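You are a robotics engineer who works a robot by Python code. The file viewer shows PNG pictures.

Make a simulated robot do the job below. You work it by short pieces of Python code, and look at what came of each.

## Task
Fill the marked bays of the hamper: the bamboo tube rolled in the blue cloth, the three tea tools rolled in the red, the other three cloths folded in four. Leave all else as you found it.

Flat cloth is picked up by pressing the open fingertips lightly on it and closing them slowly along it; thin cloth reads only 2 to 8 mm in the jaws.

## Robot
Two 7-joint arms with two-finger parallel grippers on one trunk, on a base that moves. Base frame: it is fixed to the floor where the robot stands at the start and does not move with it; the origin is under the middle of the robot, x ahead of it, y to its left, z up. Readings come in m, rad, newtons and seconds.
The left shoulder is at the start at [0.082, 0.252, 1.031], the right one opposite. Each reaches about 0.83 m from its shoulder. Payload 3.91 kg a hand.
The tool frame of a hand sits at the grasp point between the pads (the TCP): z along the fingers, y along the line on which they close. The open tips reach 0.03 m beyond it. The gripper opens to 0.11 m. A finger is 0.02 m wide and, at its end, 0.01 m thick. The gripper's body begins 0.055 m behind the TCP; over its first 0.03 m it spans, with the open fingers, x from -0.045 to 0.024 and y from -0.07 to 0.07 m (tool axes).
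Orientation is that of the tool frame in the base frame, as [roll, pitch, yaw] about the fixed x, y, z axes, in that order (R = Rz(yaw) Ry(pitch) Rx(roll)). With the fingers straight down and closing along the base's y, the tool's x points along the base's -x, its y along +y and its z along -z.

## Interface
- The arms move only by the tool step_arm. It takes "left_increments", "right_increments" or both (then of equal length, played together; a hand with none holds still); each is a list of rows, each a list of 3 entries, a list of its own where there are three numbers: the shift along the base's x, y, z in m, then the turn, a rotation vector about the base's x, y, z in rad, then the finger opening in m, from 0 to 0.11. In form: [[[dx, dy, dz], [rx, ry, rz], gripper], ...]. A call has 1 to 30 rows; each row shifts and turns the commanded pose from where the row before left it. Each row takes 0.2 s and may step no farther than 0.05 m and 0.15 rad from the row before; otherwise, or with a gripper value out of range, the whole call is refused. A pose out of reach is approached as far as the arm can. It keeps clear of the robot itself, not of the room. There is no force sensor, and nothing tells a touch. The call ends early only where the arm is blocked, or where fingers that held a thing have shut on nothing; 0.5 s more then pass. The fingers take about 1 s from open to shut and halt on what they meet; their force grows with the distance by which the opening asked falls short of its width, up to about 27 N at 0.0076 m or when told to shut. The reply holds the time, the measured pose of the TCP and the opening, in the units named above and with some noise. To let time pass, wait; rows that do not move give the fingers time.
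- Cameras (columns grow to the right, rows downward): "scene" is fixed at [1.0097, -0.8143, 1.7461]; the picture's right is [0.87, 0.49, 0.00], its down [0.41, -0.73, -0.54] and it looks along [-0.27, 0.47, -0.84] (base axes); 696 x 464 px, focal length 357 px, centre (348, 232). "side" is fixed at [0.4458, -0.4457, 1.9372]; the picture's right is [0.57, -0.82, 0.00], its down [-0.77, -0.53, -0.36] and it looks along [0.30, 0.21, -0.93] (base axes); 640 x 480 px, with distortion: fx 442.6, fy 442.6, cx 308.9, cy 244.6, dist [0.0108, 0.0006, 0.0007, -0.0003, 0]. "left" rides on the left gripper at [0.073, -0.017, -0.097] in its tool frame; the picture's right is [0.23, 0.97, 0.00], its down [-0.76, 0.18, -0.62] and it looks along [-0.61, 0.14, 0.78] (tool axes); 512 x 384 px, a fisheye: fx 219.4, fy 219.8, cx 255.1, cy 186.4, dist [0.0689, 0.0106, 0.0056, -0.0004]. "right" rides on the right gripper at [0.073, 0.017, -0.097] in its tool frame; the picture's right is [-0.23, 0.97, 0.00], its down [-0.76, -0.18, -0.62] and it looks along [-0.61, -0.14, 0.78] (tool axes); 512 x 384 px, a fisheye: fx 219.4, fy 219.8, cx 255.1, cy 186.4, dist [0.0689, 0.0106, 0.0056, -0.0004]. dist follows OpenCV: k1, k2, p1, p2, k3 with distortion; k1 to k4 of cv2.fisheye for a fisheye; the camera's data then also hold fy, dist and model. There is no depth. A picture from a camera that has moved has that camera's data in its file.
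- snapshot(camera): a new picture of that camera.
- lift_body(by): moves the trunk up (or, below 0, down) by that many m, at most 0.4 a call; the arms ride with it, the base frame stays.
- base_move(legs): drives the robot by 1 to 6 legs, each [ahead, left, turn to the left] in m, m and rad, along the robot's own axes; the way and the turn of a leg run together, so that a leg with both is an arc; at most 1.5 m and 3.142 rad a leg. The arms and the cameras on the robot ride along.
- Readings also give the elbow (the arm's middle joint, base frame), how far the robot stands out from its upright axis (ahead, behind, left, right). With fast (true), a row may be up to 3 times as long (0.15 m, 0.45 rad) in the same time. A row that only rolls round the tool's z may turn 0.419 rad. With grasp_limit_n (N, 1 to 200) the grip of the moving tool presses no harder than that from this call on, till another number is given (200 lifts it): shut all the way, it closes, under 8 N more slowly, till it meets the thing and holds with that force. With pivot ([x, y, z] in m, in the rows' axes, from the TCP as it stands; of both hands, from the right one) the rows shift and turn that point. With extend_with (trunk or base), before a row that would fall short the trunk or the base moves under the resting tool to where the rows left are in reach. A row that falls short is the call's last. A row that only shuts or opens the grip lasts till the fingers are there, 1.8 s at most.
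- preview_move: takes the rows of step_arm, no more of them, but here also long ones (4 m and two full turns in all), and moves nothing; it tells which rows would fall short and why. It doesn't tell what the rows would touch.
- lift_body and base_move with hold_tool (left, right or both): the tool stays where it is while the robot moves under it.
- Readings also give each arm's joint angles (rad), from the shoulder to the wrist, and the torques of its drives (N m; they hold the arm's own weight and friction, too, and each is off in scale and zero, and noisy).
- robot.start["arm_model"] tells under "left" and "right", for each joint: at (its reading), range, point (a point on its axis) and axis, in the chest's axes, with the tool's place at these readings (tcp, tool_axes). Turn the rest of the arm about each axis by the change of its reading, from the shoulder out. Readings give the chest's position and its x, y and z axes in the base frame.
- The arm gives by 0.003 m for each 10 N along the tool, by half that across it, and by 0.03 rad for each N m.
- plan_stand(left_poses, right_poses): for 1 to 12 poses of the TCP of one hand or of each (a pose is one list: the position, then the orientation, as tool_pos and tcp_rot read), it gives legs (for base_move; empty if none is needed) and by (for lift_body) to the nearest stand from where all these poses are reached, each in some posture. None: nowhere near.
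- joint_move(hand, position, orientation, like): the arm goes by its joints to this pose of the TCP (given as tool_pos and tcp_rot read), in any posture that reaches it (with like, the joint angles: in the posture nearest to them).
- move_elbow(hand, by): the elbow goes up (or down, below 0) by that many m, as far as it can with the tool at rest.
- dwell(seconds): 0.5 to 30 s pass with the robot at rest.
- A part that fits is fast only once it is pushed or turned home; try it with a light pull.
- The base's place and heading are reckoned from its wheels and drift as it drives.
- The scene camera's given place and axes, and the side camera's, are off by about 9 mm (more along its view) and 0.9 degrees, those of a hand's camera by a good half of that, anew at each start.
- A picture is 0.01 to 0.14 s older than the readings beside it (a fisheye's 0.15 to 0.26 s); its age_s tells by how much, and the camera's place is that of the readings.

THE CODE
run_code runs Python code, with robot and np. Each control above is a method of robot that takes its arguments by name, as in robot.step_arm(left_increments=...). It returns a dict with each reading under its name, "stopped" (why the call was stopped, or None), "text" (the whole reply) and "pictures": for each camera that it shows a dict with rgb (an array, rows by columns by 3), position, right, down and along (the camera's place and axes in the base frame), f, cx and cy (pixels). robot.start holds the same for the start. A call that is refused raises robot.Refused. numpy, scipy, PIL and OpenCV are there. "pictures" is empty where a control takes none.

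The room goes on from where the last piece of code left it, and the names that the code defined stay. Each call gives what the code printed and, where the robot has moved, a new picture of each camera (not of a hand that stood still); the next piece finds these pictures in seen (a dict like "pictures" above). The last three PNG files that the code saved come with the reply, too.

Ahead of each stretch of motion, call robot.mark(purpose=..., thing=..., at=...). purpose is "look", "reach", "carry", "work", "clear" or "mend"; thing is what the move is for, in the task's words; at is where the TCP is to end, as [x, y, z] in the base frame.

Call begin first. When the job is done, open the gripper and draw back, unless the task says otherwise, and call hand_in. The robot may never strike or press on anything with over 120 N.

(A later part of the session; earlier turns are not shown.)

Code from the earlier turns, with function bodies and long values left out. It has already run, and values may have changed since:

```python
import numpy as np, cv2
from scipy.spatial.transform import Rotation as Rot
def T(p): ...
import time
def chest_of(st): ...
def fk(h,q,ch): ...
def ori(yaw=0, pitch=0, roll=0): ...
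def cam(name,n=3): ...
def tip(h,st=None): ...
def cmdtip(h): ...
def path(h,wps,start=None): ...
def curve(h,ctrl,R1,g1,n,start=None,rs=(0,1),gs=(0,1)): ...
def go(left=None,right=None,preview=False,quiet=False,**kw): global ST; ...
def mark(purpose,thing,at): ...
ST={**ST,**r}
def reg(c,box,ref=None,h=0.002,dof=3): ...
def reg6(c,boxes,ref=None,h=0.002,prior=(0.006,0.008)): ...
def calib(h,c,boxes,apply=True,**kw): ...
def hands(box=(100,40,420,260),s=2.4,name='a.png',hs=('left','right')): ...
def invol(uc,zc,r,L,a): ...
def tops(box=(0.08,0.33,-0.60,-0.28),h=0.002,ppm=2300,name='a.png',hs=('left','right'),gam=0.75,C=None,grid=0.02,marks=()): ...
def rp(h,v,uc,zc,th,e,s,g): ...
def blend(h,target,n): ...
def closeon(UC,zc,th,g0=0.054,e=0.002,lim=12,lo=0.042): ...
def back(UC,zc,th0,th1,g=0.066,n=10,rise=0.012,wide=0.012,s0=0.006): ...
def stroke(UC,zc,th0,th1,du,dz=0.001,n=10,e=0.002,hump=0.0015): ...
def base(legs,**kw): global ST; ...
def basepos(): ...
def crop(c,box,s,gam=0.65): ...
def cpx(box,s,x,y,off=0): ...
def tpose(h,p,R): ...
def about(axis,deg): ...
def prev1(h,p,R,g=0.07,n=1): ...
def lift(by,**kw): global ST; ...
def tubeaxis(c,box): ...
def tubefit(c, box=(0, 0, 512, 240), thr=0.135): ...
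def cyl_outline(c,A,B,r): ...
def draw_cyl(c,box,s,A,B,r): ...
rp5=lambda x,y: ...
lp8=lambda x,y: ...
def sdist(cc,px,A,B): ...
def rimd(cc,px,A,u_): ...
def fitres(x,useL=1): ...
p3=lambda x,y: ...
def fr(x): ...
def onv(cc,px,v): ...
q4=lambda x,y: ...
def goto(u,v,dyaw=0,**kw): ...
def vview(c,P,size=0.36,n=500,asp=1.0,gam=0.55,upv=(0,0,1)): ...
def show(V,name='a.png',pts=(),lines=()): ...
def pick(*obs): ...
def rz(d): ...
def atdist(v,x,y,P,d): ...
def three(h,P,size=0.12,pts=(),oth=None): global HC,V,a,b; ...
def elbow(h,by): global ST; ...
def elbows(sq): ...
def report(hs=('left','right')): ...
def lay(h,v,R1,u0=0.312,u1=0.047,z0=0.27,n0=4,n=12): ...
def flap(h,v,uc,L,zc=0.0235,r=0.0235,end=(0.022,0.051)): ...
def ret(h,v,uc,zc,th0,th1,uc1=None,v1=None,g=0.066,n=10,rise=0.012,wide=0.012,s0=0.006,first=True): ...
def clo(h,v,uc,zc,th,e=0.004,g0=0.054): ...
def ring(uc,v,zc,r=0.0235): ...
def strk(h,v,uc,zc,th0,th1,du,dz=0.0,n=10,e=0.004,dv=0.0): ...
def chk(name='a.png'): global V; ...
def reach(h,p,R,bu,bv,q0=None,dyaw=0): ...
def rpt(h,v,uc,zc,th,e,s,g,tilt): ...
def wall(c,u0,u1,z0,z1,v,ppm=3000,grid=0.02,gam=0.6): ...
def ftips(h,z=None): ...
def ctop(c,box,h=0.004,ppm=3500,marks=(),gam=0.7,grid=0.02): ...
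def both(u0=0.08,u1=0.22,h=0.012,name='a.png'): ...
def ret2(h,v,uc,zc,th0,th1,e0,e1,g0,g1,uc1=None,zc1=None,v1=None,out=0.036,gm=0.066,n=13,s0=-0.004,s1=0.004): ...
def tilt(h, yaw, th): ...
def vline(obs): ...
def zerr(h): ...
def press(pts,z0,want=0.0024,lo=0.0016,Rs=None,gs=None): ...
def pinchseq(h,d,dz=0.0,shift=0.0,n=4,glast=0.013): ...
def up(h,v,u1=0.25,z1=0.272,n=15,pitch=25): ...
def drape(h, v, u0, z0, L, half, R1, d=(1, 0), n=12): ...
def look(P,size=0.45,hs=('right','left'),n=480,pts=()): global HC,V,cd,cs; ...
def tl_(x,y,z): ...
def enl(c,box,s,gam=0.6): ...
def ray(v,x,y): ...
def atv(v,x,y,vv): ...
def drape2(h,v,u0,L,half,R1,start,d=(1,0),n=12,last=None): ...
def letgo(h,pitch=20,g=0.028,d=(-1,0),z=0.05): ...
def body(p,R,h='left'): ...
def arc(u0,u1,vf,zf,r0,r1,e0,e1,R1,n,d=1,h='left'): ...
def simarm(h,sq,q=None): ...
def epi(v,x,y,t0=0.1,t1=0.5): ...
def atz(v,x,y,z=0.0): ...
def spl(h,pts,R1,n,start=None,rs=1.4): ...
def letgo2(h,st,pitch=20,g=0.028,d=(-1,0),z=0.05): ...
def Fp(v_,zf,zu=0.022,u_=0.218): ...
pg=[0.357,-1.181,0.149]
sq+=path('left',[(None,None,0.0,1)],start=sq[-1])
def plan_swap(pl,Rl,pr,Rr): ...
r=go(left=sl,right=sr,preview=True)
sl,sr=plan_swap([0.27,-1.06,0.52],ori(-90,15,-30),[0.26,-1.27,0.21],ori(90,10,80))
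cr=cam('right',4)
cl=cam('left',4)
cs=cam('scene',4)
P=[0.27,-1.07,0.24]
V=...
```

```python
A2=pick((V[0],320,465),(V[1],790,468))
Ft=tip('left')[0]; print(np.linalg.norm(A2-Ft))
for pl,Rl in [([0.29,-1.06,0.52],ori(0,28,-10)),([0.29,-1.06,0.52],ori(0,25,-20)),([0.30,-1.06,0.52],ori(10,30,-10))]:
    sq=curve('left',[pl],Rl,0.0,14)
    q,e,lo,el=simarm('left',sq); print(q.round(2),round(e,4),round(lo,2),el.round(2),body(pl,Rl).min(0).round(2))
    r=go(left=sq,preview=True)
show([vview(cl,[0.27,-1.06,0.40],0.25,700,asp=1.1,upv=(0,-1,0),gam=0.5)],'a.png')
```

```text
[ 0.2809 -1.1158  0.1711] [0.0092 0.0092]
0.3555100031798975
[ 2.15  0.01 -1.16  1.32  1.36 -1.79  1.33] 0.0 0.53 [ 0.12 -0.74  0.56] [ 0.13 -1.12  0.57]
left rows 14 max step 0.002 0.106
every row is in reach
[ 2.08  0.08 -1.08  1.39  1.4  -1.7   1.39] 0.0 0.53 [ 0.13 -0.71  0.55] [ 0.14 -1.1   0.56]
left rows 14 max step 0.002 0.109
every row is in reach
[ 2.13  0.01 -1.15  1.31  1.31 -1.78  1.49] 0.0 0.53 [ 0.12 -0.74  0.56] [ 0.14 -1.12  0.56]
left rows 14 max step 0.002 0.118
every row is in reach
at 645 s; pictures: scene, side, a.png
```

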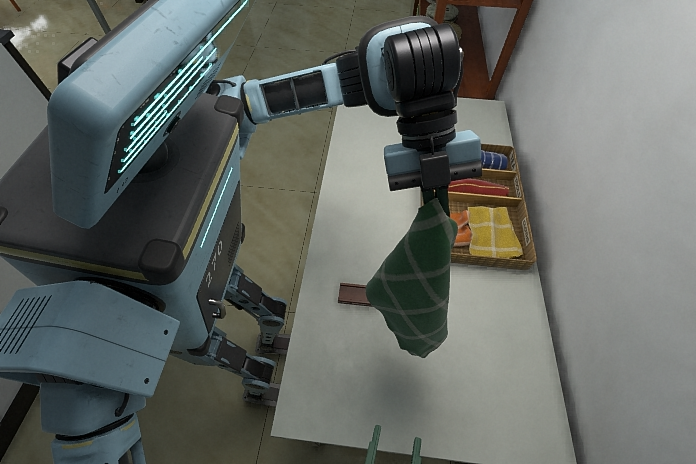

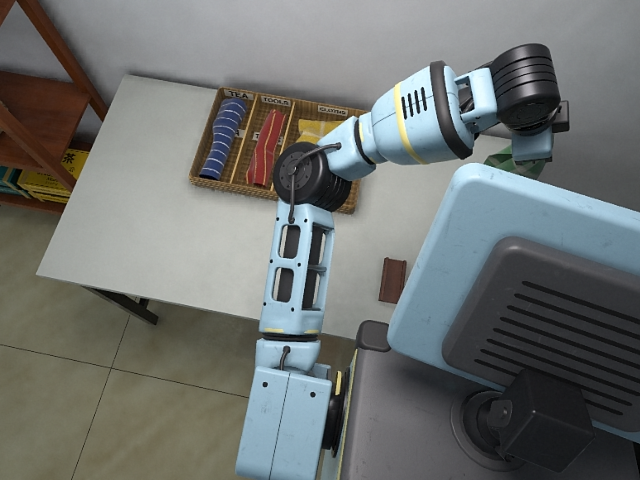

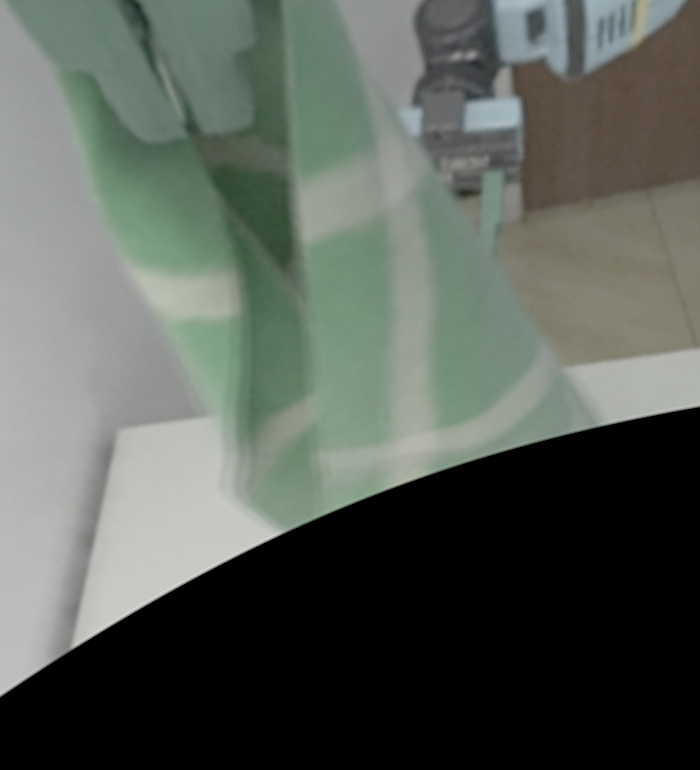

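```python
sq=curve('left',[[0.29,-1.06,0.52]],ori(0,26,-15),0.0,14)
mark('work','green cloth',[0.29,-1.06,0.52]); go(left=sq)
time.sleep(2.4)
cr=cam('right',3); cl=cam('left',3); cs=cam('scene',3)
P=[0.29,-1.06,0.22]
V=[vview(cr,P,0.26,560,asp=1.2,gam=0.45),vview(cs,[0.29,-1.06,0.28],0.26,480,asp=1.4,gam=0.45),vview(cl,[0.29,-1.06,0.3],0.34,440,asp=1.3,upv=(1,0,0),gam=0.45)]; show(V,'a.png')
```

```text
clock 648.8 wall 13
left tip [ 0.2885 -1.0595  0.5213] err [-1.5  0.5  1.3] rot [0.2 0.1 0.1] open 0.0018 q [ 2.11  0.04 -1.1   1.34  1.38 -1.76  1.36] tau [17.63, 3.45, 7.43, -1.28, -0.39, 0.41] elbow [ 0.12 -0.73  0.56]
at 649 s; pictures: scene, left, side, a.png
```

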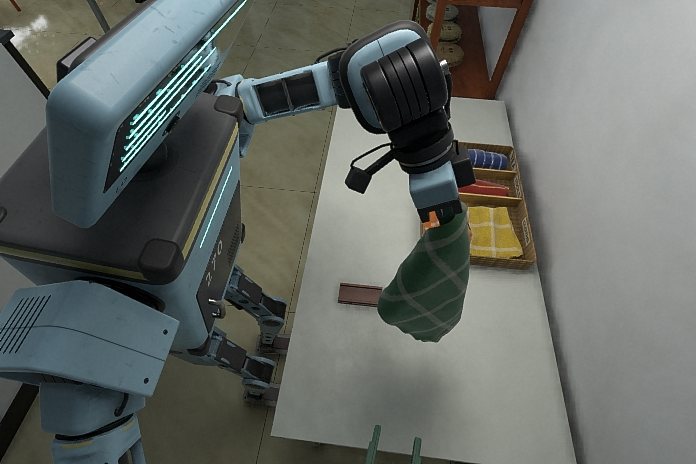

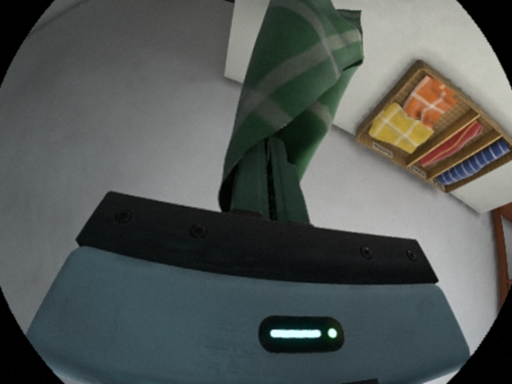

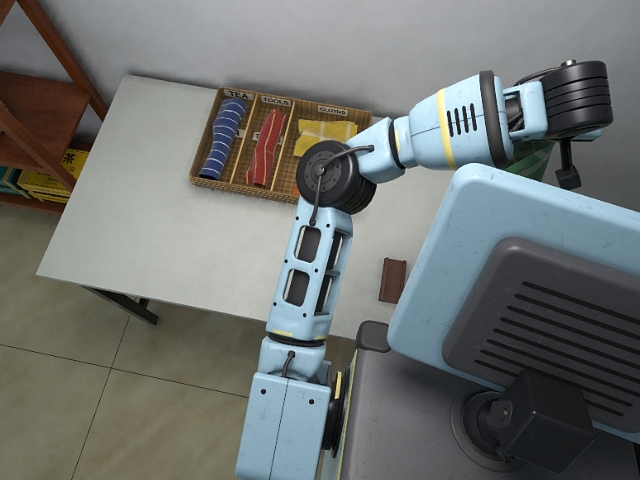

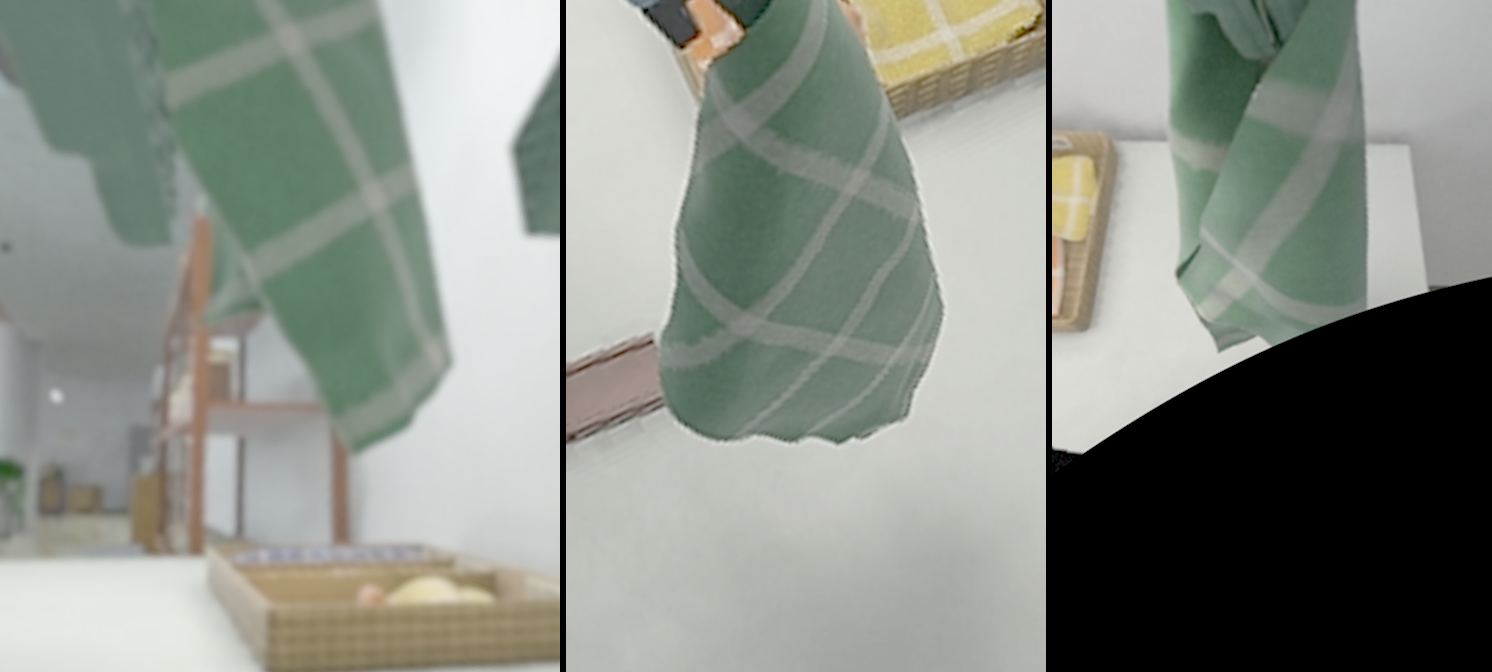

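```python
E_=pick((V[0],205,322),(V[2],1220,352)); Ft=tip('left')[0]; print(np.linalg.norm(E_-Ft))
A2=pick((V[0],355,452),(V[1],845,443))
cr=cam('right',5); cl=cam('left',5)
V=[vview(cr,E_+[0,0,0.02],0.16,700,gam=0.45),vview(cl,E_+[0,0,0.02],0.2,700,upv=(1,0,0),gam=0.45)]; show(V,'a.png',pts=[E_])
```

```text
[ 0.2566 -1.0154  0.2324] [0.0035 0.0035]
0.2939957896087182
[ 0.3099 -1.0905  0.166 ] [0.0059 0.0059]
at 649 s; pictures: a.png
```

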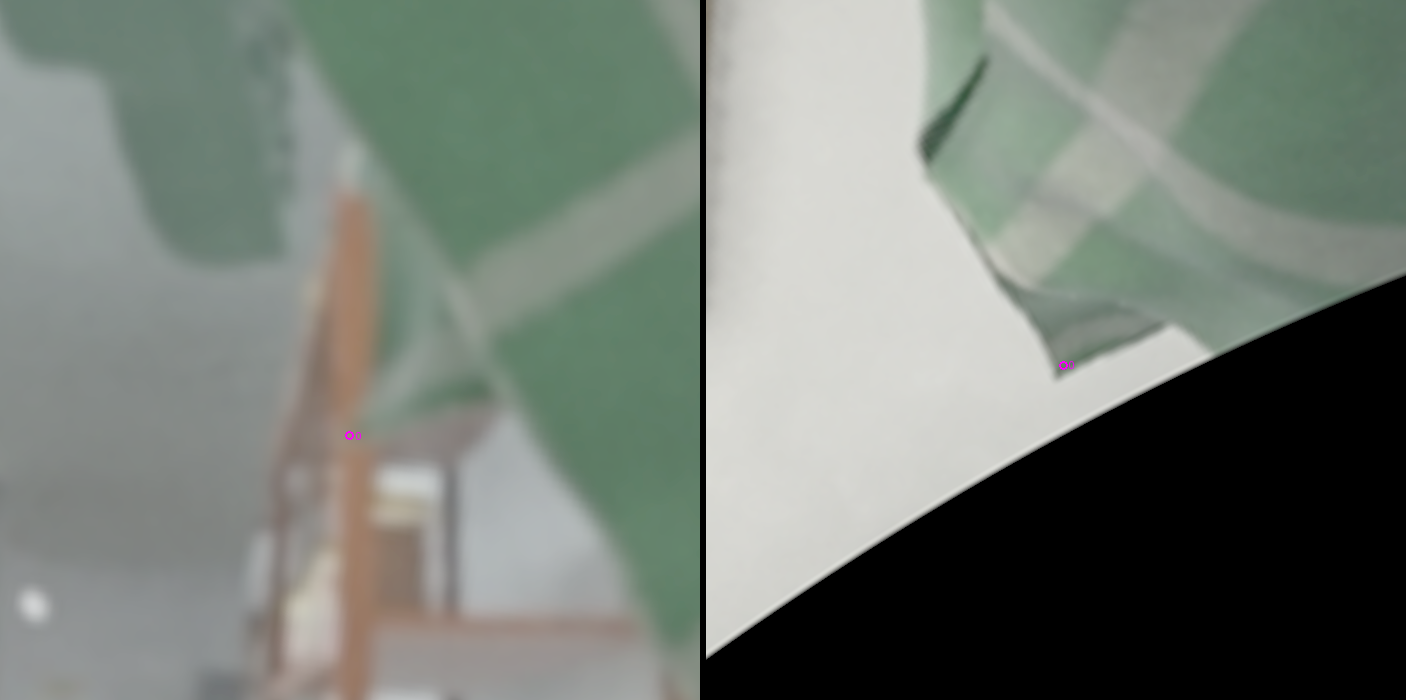

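```python
for pl,Rl in [([0.29,-0.92,0.52],rz(60)@ori(0,26,15)),([0.27,-0.88,0.52],rz(60)@ori(0,26,15)),([0.29,-0.90,0.52],rz(45)@ori(0,26,15)),([0.29,-0.88,0.50],rz(50)@ori(0,24,15))]:
    sq=curve('left',[pl],Rl,0.0,14)
    q,e,lo,el=simarm('left',sq); print(q.round(2),round(e,4),round(lo,2),el.round(2),body(pl,Rl).min(0).round(2),Rl[:,2].round(2))
    r=go(left=sq,preview=True)
```

```text
[ 2.59 -0.22 -2.28  0.76  2.26 -2.    1.62] 0.0002 0.56 [ 0.05 -0.81  0.65] [ 0.22 -1.08  0.57] [ 0.02  0.5  -0.87]
left rows 14 max step 0.012 0.083
every row is in reach
[ 2.61 -0.01 -2.1   1.06  2.14 -2.    1.77] 0.0002 0.56 [ 0.05 -0.74  0.67] [ 0.2  -1.04  0.57] [ 0.02  0.5  -0.87]
left rows 14 max step 0.016 0.083
every row is in reach
[ 2.53  0.   -1.91  1.05  1.92 -2.    1.58] 0.0002 0.56 [ 0.07 -0.74  0.65] [ 0.19 -1.05  0.57] [ 0.15  0.47 -0.87]
left rows 14 max step 0.014 0.067
every row is in reach
[ 2.49  0.06 -1.92  1.1   1.94 -2.    1.68] 0.0002 0.56 [ 0.07 -0.72  0.65] [ 0.21 -1.04  0.55] [ 0.08  0.46 -0.88]
left rows 14 max step 0.016 0.072
every row is in reach
at 649 s; pictures: scene, side
```

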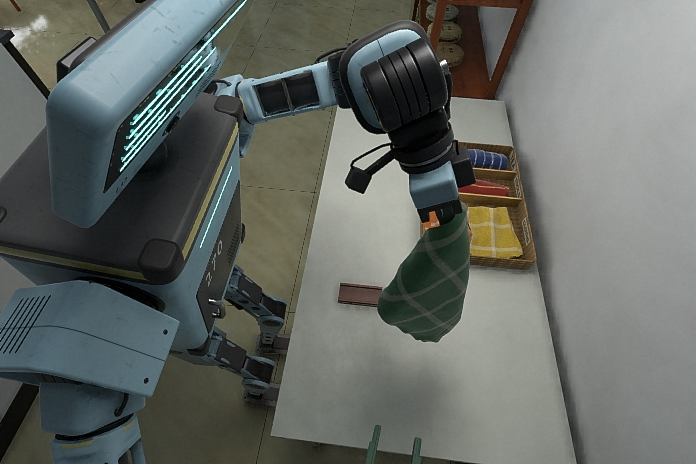

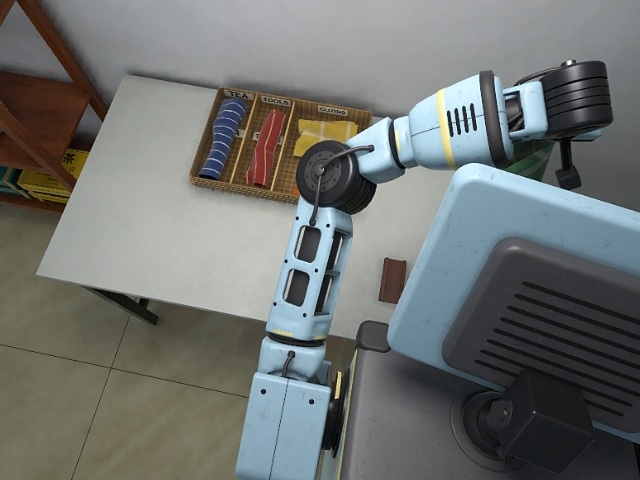

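```python
pl=[0.30,-0.90,0.495]; Rl=rz(45)@ori(0,26,13)
sl=curve('left',[pl],Rl,0.0,14)
pr=[0.215,-1.035,0.21]; Rr=rz(-22)@ori(90,0,84)
sr=curve('right',[[0.21,-1.18,0.21],pr],Rr,0.05,14)
for h,s in(('left',sl),('right',sr)):
    q,e,lo,el=simarm(h,s); print(h,q.round(2),round(e,4),round(lo,2),el.round(2))
r=go(left=sl,right=sr,preview=True)
if 'every row' in r['text']:
    mark('reach','green cloth',[0.26,-0.935,0.21]); go(left=sl,right=sr)
    time.sleep(2.4)
    cr=cam('right',3); cl=cam('left',3); cs=cam('scene',3)
    P=[0.28,-0.92,0.21]
    V=[vview(cr,P,0.20,560,asp=1.2,gam=0.45),vview(cs,[0.29,-0.92,0.25],0.26,480,asp=1.4,gam=0.45),vview(cl,[0.29,-0.92,0.25],0.30,440,asp=1.3,upv=(0,1,0),gam=0.45)]; show(V,'a.png')
```

```text
left [ 2.43  0.05 -1.8   1.12  1.8  -2.    1.66] 0.0002 0.56 [ 0.08 -0.73  0.63]
right [ 0.74  0.89 -1.    2.07  1.98 -0.22 -1.1 ] 0.0 0.25 [-0.06 -1.46  0.25]
left rows 14 max step 0.014 0.066
right rows 14 max step 0.023 0.016
every row is in reach
clock 652.7 wall 13
left tip [ 0.298  -0.8996  0.4969] err [-2.   0.4  1.9] rot [-0.2  0.1  0.3] open 0.0018 q [ 2.51  0.03 -1.92  1.12  1.92 -1.93  1.64] tau [17.92, 5.45, 5.76, -4.42, -0.44, -0.44] elbow [ 0.07 -0.73  0.65]
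right tip [ 0.2136 -1.0351  0.2128] err [-1.4 -0.1  2.8] rot [-0.2  0.1  0.3] open 0.051 q [ 0.75  0.9  -1.    2.09  1.96 -0.22 -1.07] tau [10.73, 5.28, 6.86, 5.46, 0.14, 0.35] elbow [-0.06 -1.46  0.25]
at 655 s; pictures: scene, right, left, side, a.png
```

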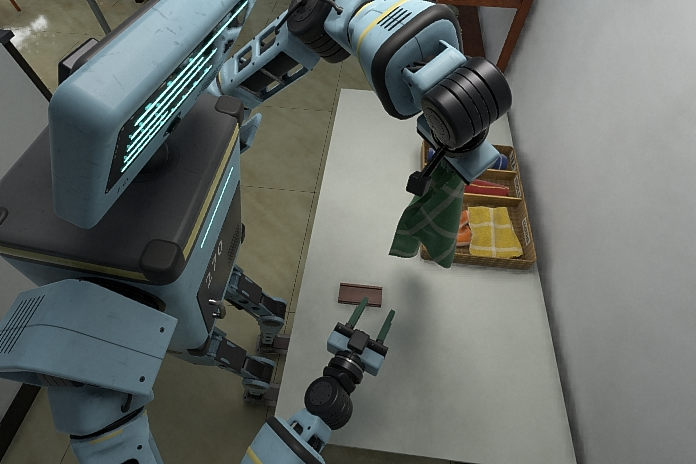

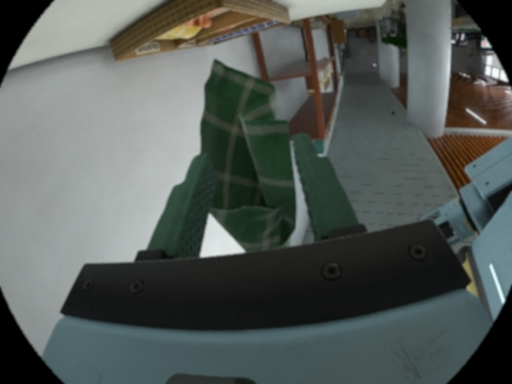

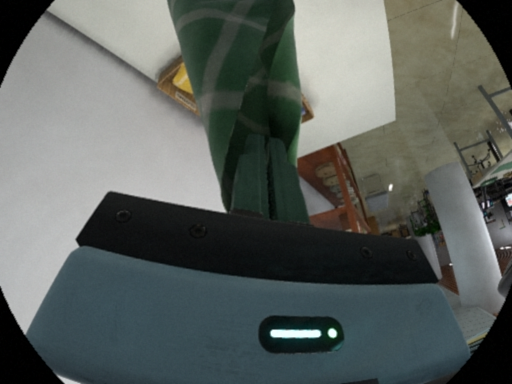

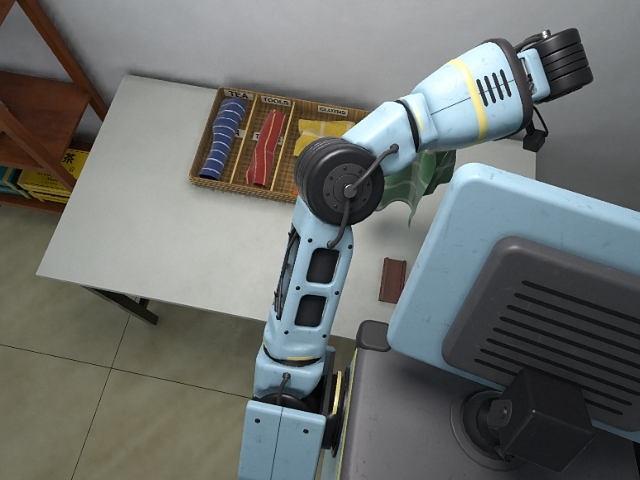

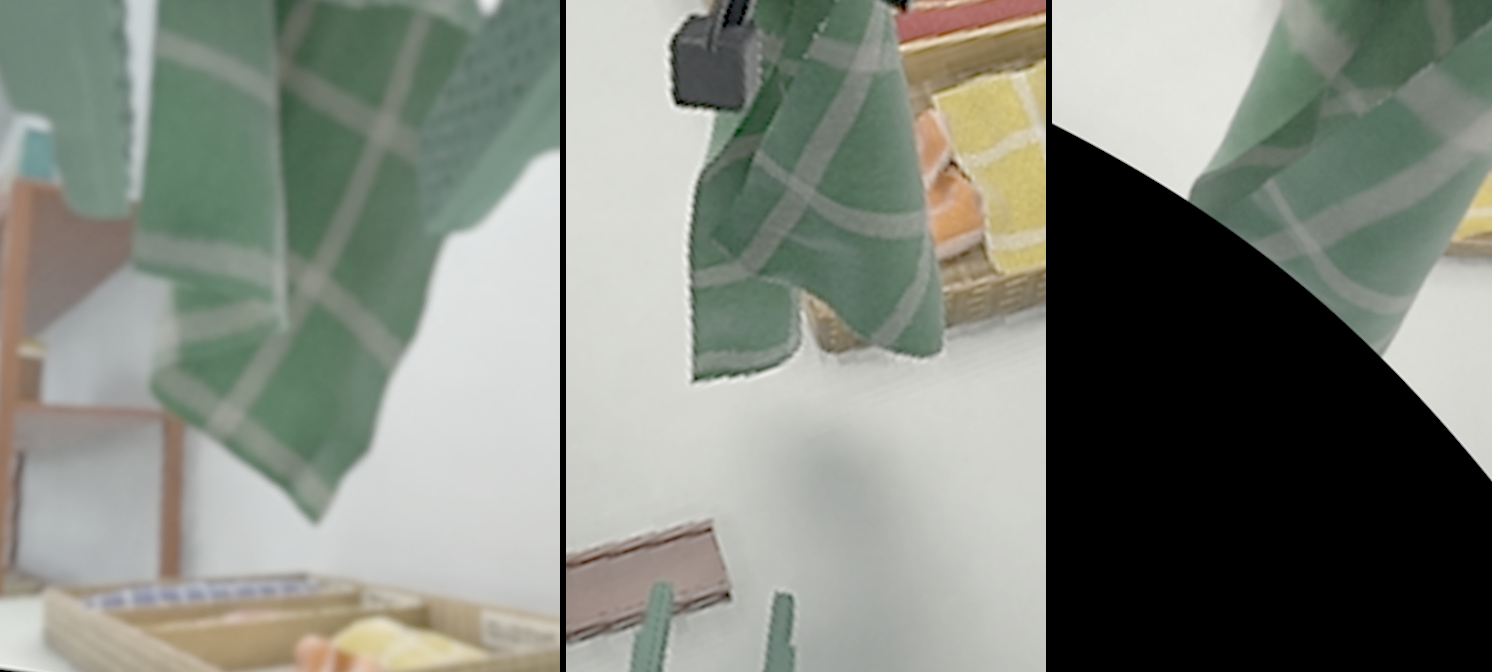

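```python
time.sleep(1)
cr=cam('right',4); cs=cam('scene',4); cd=cam('side',4)
P=[0.255,-0.925,0.225]
V=[vview(cr,P,0.13,480,asp=1.2,gam=0.45),vview(cs,P,0.13,480,asp=1.2,gam=0.45),vview(cd,P,0.13,480,asp=1.2,gam=0.45)]; show(V,'a.png')
```

```text
at 655 s; pictures: a.png
```

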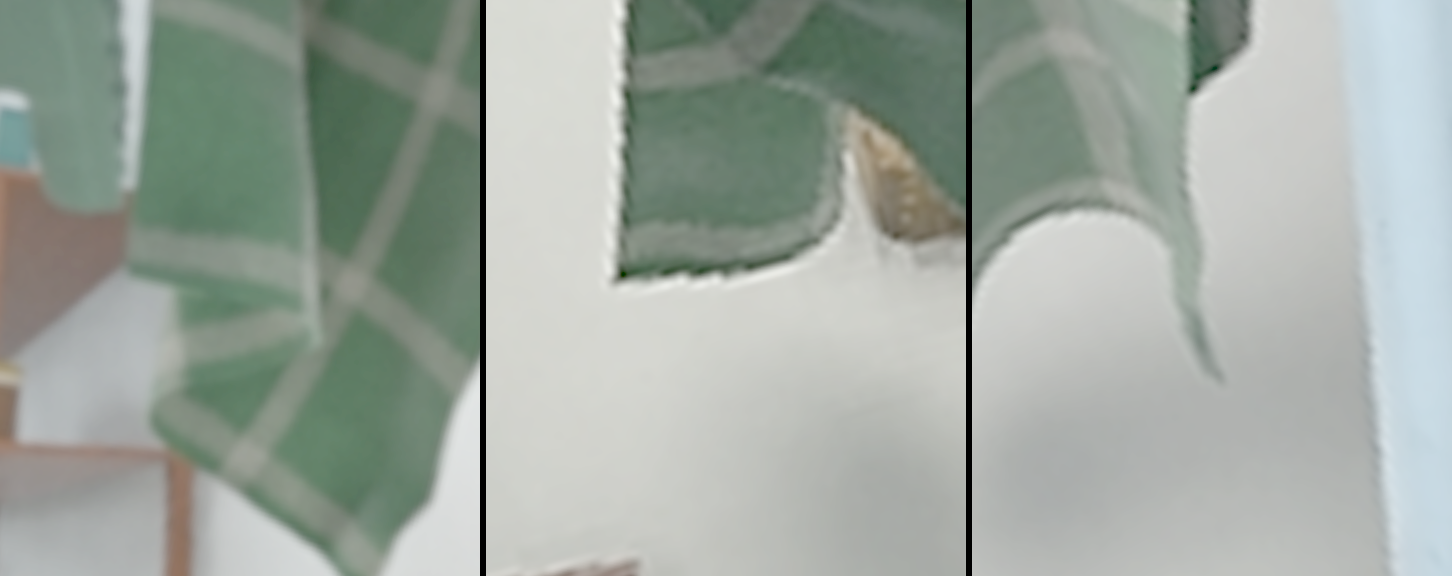

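```python
E_=pick((V[0],126,270),(V[1],616,283),(V[2],1226,385))
pick((V[0],126,270),(V[1],616,283)); pick((V[1],616,283),(V[2],1226,385))
B_=pick((V[0],318,310),(V[1],825,240))
U_=pick((V[0],152,8),(V[1],630,72))
print('along',(B_-E_).round(3),np.degrees(np.arctan2((B_-E_)[1],(B_-E_)[0])),'up',(U_-E_).round(3))
for az in(25,35,45):
    Rr=rz(az-90)@ori(90,0,84); pg=E_+[0.02*np.cos(np.radians(az)),0.02*np.sin(np.radians(az)),0.011]
    sq=curve('right',[pg-Rr[:,2]*0.09,pg-Rr[:,2]*0.05,pg],Rr,0.04,10,rs=(0,0.7))
    q,e,lo,el=simarm('right',sq); print(az,q.round(2),round(e,4),round(lo,2),el.round(2),np.array([T(p) for p in fk('right',q,chest_of(ST))[2]])[-2].round(3))
    r=go(right=sq,preview=True)
```

```text
[ 0.2252 -0.9191  0.2274] [0.0006 0.0008 0.0004]
[ 0.2253 -0.9192  0.2276] [0.0007 0.0007]
[ 0.2257 -0.9189  0.2262] [0.0004 0.0004]
[ 0.2849 -0.9152  0.2243] [0.0003 0.0003]
[ 0.2334 -0.9101  0.3131] [0.0004 0.0004]
along [ 0.06   0.004 -0.003] 3.7420895288259266 up [0.008 0.009 0.086]
25 [ 1.25  0.29 -1.7   2.1   2.66  1.39 -1.62] 0.0002 0.26 [ 0.09 -1.29  0.27] [ 0.035 -0.982  0.257]
right rows 10 max step 0.024 0.107
every row is in reach
35 [ 1.35  0.38 -1.76  2.12  2.68  1.18 -1.54] 0.0002 0.29 [ 0.1  -1.32  0.29] [ 0.052 -1.012  0.257]
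right rows 10 max step 0.023 0.082
every row is in reach
45 [ 1.44  0.46 -1.83  2.12  2.66  0.94 -1.44] 0.0002 0.29 [ 0.1  -1.34  0.32] [ 0.075 -1.039  0.257]
right rows 10 max step 0.021 0.057
every row is in reach
at 655 s; pictures: scene, side
```

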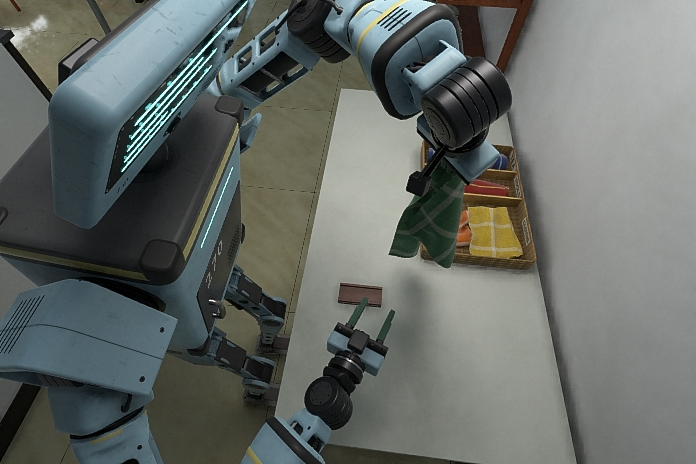

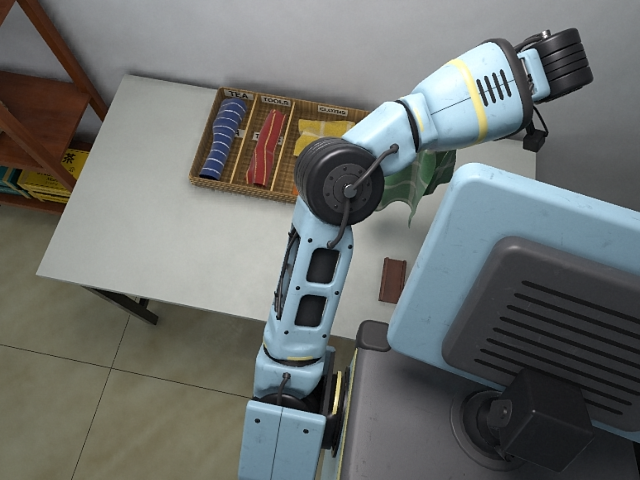

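```python
az=40; Rr=rz(az-90)@ori(90,0,86); nl=np.array([-np.sin(np.radians(az)),np.cos(np.radians(az)),0])
pg=np.array([0.248,-0.9175,0.2385])+0.004*nl+[0.001,0,-0.0015]
sq=curve('right',[pg-Rr[:,2]*0.10,pg-Rr[:,2]*0.06,pg],Rr,0.046,10,rs=(0,0.65))
r=go(right=sq,preview=True)
if 'every row' in r['text']:
    mark('reach','green cloth',pg); go(right=sq)
    cr=cam('right',3); cs=cam('scene',3); cd=cam('side',3)
    P=[0.245,-0.92,0.235]
    V=[vview(cr,P,0.13,480,asp=1.2,gam=0.45),vview(cs,P,0.13,480,asp=1.2,gam=0.45),vview(cd,P,0.13,480,asp=1.2,gam=0.45)]; show(V,'a.png')
```

```text
right rows 10 max step 0.021 0.075
every row is in reach
clock 657.8 wall 6
right tip [ 0.2449 -0.9148  0.2398] err [-1.5 -0.4  2.8] rot [-0.2 -0.   0. ] open 0.0451 q [ 1.34  0.46 -1.75  2.12  2.62  1.01 -1.51] tau [13.12, -0.2, 7.36, 3.52, -0.85, -0.03] elbow [ 0.09 -1.34  0.3 ]
at 658 s; pictures: scene, right, side, a.png
```

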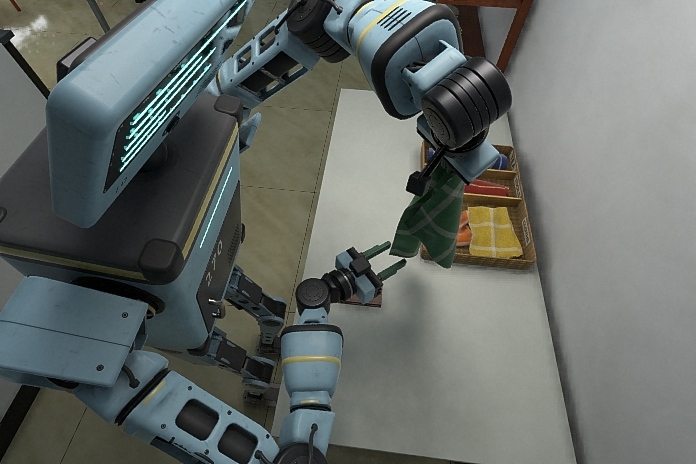

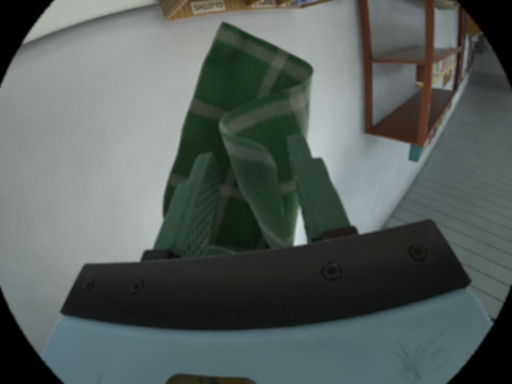

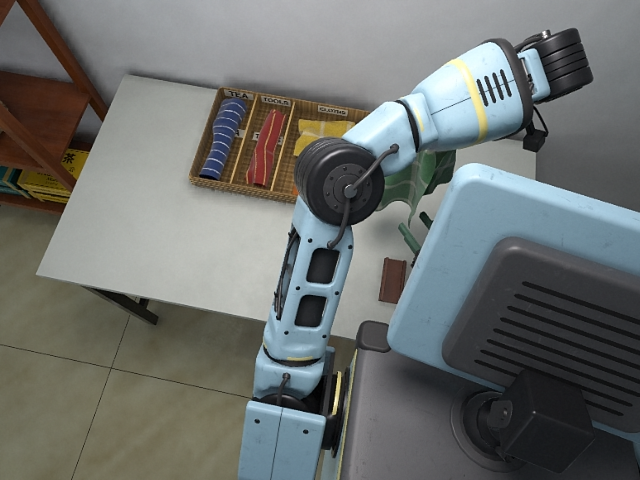

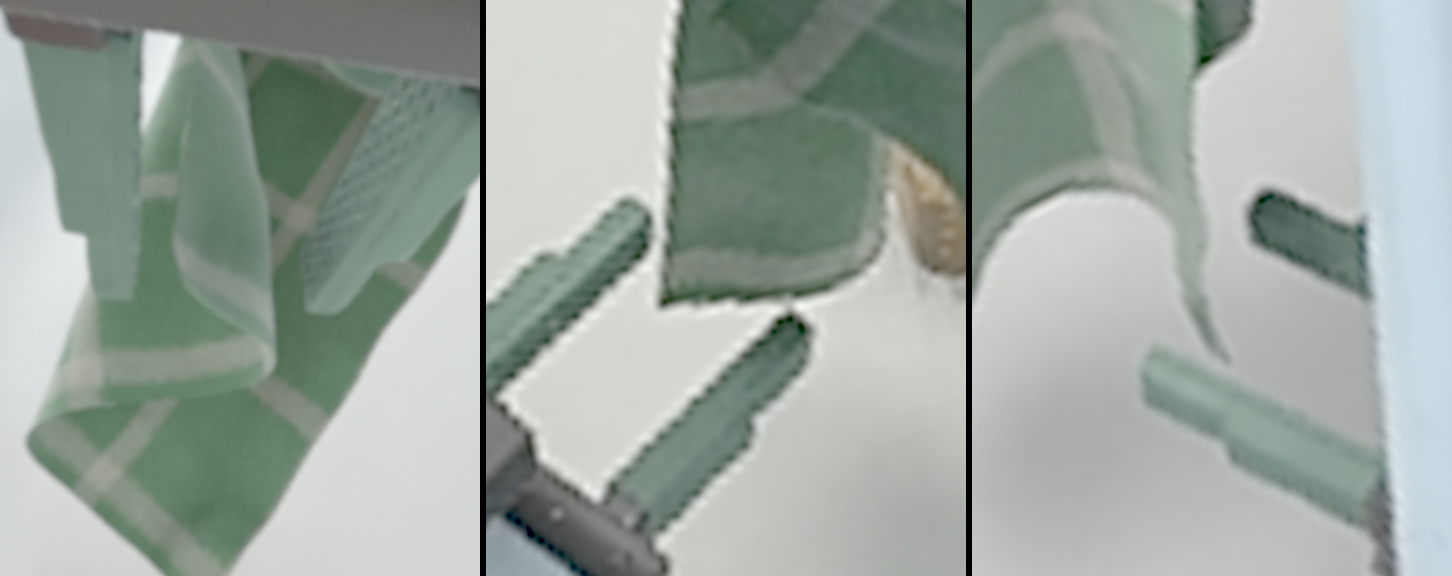

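```python
E2=pick((V[0],178,270),(V[1],664,303),(V[2],1230,362))
fl=pick((V[1],638,208),(V[2],1150,360)); fr=pick((V[1],798,322),(V[2],1260,205))
p,R=tip('right'); print('E in tool',((E2-p)@R).round(4),'fingers in tool',((fl-p)@R).round(4),((fr-p)@R).round(4))
```

```text
[ 0.2251 -0.9177  0.2309] [0.0032 0.0035 0.0011]
[ 0.2251 -0.8963  0.2438] [0.0003 0.0003]
[ 0.261  -0.9389  0.2435] [0.0005 0.0005]
E in tool [ 0.0102  0.0106 -0.0164] fingers in tool [-0.0038  0.027  -0.0036] [-0.0033 -0.0288 -0.0034]
at 658 s; pictures: none, as the robot has not moved
```

```python
p,R=cmdtip('right'); p1=p+R[:,2]*0.007+R[:,1]*0.002+[0,0,-0.003]
go(right=path('right',[(p1,None,0.034,1),(None,None,0.0,1)]))
cr=cam('right',3); cs=cam('scene',3); cd=cam('side',3)
P=[0.245,-0.92,0.235]
V=[vview(cr,P,0.13,480,asp=1.2,gam=0.45),vview(cs,P,0.13,480,asp=1.2,gam=0.45),vview(cd,P,0.13,480,asp=1.2,gam=0.45)]; show(V,'a.png')
```

```text
clock 658.6 wall 2
right tip [ 0.2488 -0.9091  0.2359] err [-1.7 -0.7  2.4] rot [-0.2  0.   0. ] open 0.0018 q [ 1.33  0.44 -1.75  2.09  2.61  1.   -1.5 ] tau [13.52, -1.38, 7.6, 3.7, -0.77, 0.0] elbow [ 0.09 -1.33  0.29]
at 660 s; pictures: scene, right, side, a.png
```

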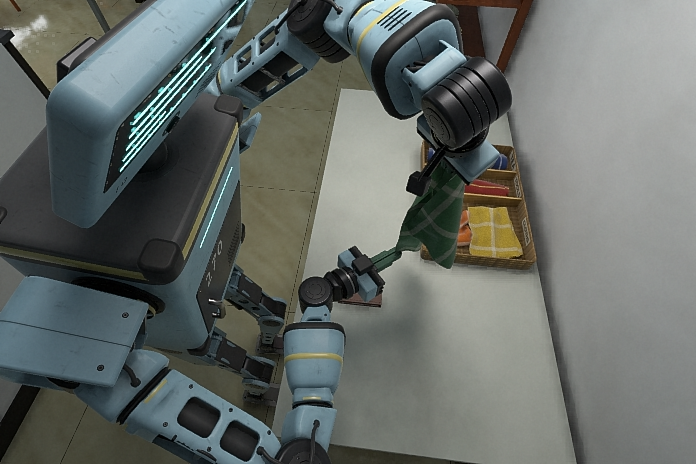

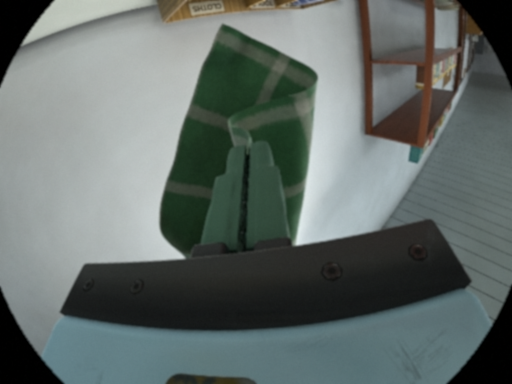

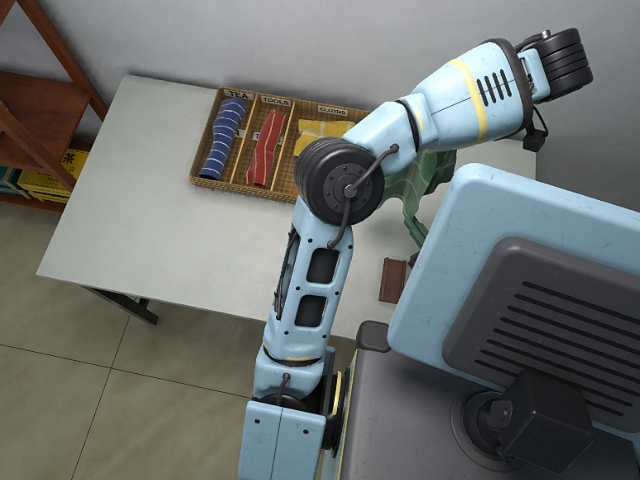

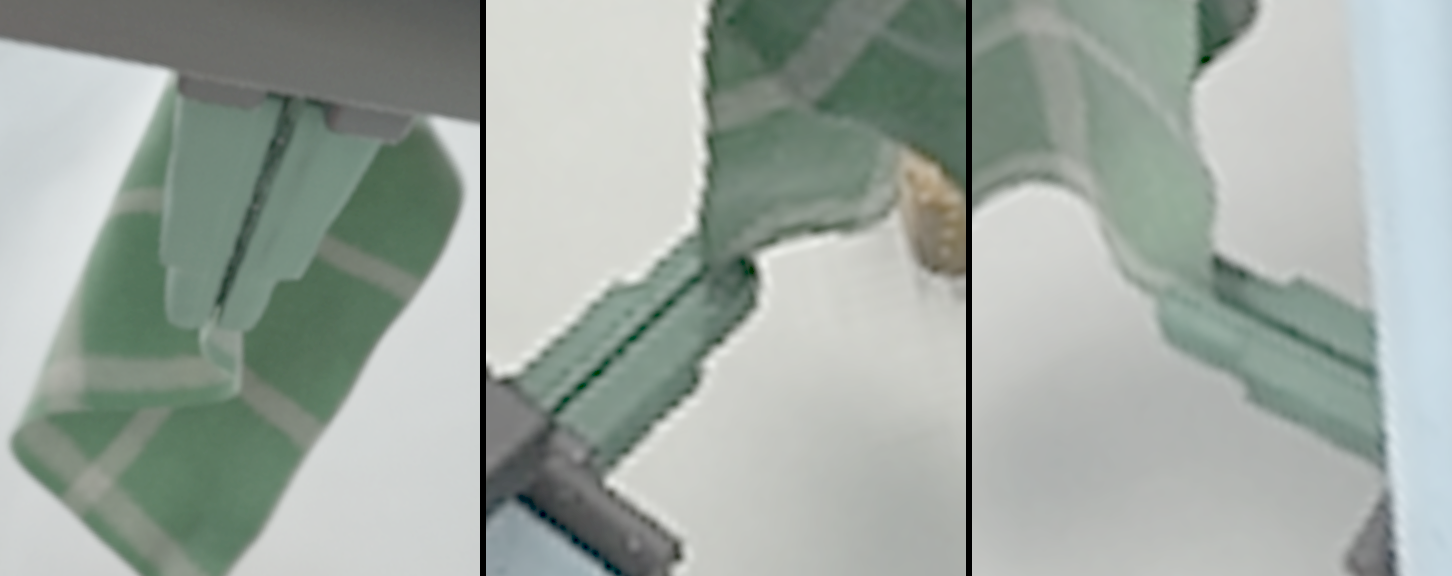

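```python
def plan_spread(pl,Rl,pr,Rr,n=24):
    sl=curve('left',[[0.29,-0.92,0.46],[0.24,-0.99,0.38],pl],Rl,0.0,n,rs=(0,0.9))
    sr=curve('right',[[0.25,-1.0,0.24],[0.24,-1.17,0.27],pr],Rr,0.0,n,rs=(0.0,1))
    return sl,sr
for Rl in [ori(-115,25,-30)]:
    sl,sr=plan_spread([0.19,-1.035,0.32],Rl,[0.19,-1.315,0.32],ori(90,15,12))
    for h,s in(('left',sl),('right',sr)):
        q,e,lo,el=simarm(h,s); print(h,q.round(2),round(e,4),round(lo,2),el.round(2))
print([round(float(np.linalg.norm(a[0]-b[0])),3) for a,b in zip(sl,sr)])
print(np.degrees(Rot.from_matrix(Rl@cmdtip('left')[1].T).as_rotvec()))
r=go(left=sl,right=sr,preview=True)
```

```text
left [ 2.22  0.4  -1.8   2.19  1.23 -0.95  0.1 ] 0.0001 0.56 [ 0.1  -0.61  0.56]
right [ 2.91  1.26 -2.54  2.19  1.83 -1.18 -0.77] 0.2504 0.31 [-0.12 -1.53  0.53]
[0.26, 0.254, 0.247, 0.241, 0.234, 0.227, 0.221, 0.215, 0.209, 0.206, 0.203, 0.203, 0.205, 0.209, 0.214, 0.221, 0.229, 0.236, 0.244, 0.252, 0.259, 0.266, 0.273, 0.28]
[  26.1255213    -6.96966237 -142.9817531 ]
left rows 24 max step 0.013 0.118
right rows 24 max step 0.023 0.059
right hand would fall short: row 10, 11, 12, 13, 14, 15, 16, 17, 18, 19, 20, 21, 22, 23, 24 (row 10: joint 3, 5 at its end (1 is at the shoulder); short by 0.012 m and 0.035 rad; another posture of the arm reaches the last pose; with extend_with the robot looks for a place from which the rows are in reach)
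at 660 s; pictures: scene, side
```

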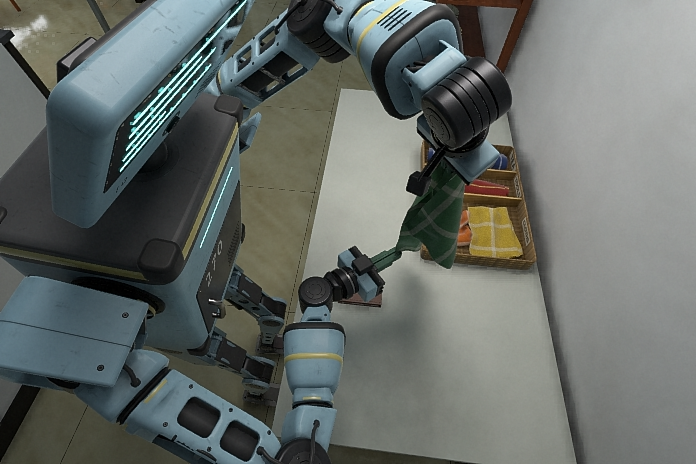

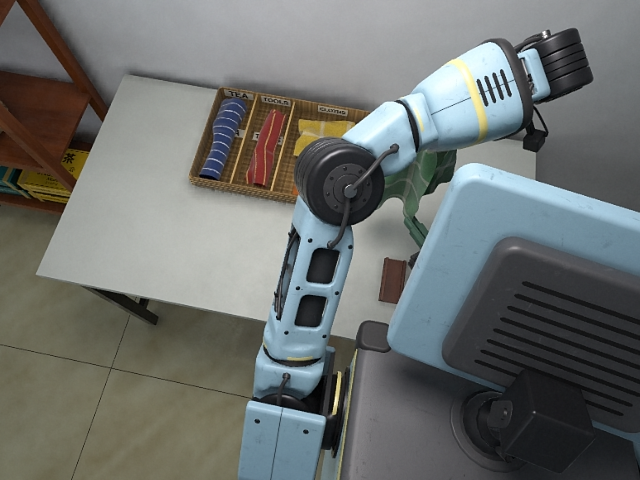

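```python
from scipy.spatial.transform import Slerp
def with_rots(sq,keys):
    sl_=Slerp([k for k,_ in keys],Rot.from_matrix([R for _,R in keys])); n=len(sq)
    return [(p,sl_((i+1)/n).as_matrix(),g) for i,(p,_,g) in enumerate(sq)]
def plan_spread(pl,Rl,pr,Rr,n=24):
    sl=curve('left',[[0.29,-0.92,0.46],[0.24,-0.99,0.38],pl],Rl,0.0,n,rs=(0,0.9))
    sr=curve('right',[[0.25,-1.05,0.23],[0.25,-1.22,0.26],pr],Rr,0.0,n)
    sr=with_rots(sr,[(0,cmdtip('right')[1]),(0.36,rz(-8)@ori(90,0,86)),(1,Rr)])
    return sl,sr
sl,sr=plan_spread([0.19,-1.035,0.32],ori(-115,25,-30),[0.19,-1.315,0.32],ori(90,15,12))
for h,s in(('left',sl),('right',sr)):
    q,e,lo,el=simarm(h,s); print(h,q.round(2),round(e,4),round(lo,2),el.round(2))
print([round(float(np.linalg.norm(a[0]-b[0])),3) for a,b in zip(sl,sr)])
r=go(left=sl,right=sr,preview=True)
```

```text
left [ 2.22  0.4  -1.8   2.19  1.23 -0.95  0.1 ] 0.0001 0.56 [ 0.1  -0.61  0.56]
right [ 1.46  1.34 -0.91  2.19  1.65 -1.56 -0.71] 0.0002 0.24 [-0.09 -1.54  0.42]
[0.261, 0.256, 0.251, 0.246, 0.24, 0.235, 0.229, 0.225, 0.221, 0.218, 0.216, 0.216, 0.218, 0.222, 0.226, 0.232, 0.238, 0.245, 0.251, 0.258, 0.264, 0.269, 0.275, 0.28]
left rows 24 max step 0.013 0.118
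right rows 24 max step 0.024 0.085
every row is in reach
at 660 s; pictures: scene, side
```

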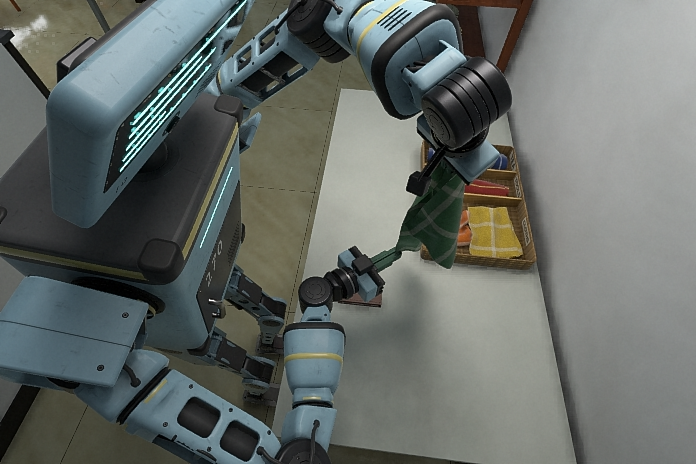

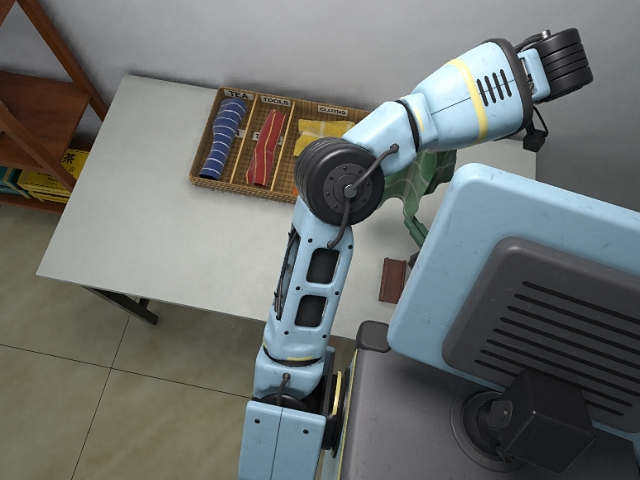

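```python
mark('carry','green cloth',[0.19,-1.315,0.32]); go(left=sl,right=sr)
time.sleep(2.4)
cr=cam('right',3); cl=cam('left',3); cs=cam('scene',3)
V=[vview(cr,[0.19,-1.17,0.2],0.40,480,asp=1.2,gam=0.45),vview(cs,[0.19,-1.12,0.25],0.36,480,asp=1.2,gam=0.45),vview(cl,[0.19,-1.12,0.22],0.40,480,asp=1.2,gam=0.45)]; show(V,'a.png')
```

```text
clock 664.9 wall 20
left tip [ 0.1886 -1.0347  0.3218] err [-1.4  0.3  1.8] rot [-0.1  0.   0.2] open 0.0018 q [ 2.33  0.37 -1.89  2.2   1.26 -0.86  0.16] tau [14.54, 1.75, 7.68, -3.37, -0.43, 0.17] elbow [ 0.09 -0.62  0.59]
right tip [ 0.1884 -1.3156  0.322 ] err [-1.6 -0.6  2. ] rot [-0.2  0.3  0.4] open 0.0018 q [ 1.48  1.34 -0.92  2.19  1.66 -1.57 -0.72] tau [9.19, 2.92, 7.23, -0.84, -0.03, 0.35] elbow [-0.09 -1.54  0.42]
at 666 s; pictures: scene, right, left, side, a.png
```

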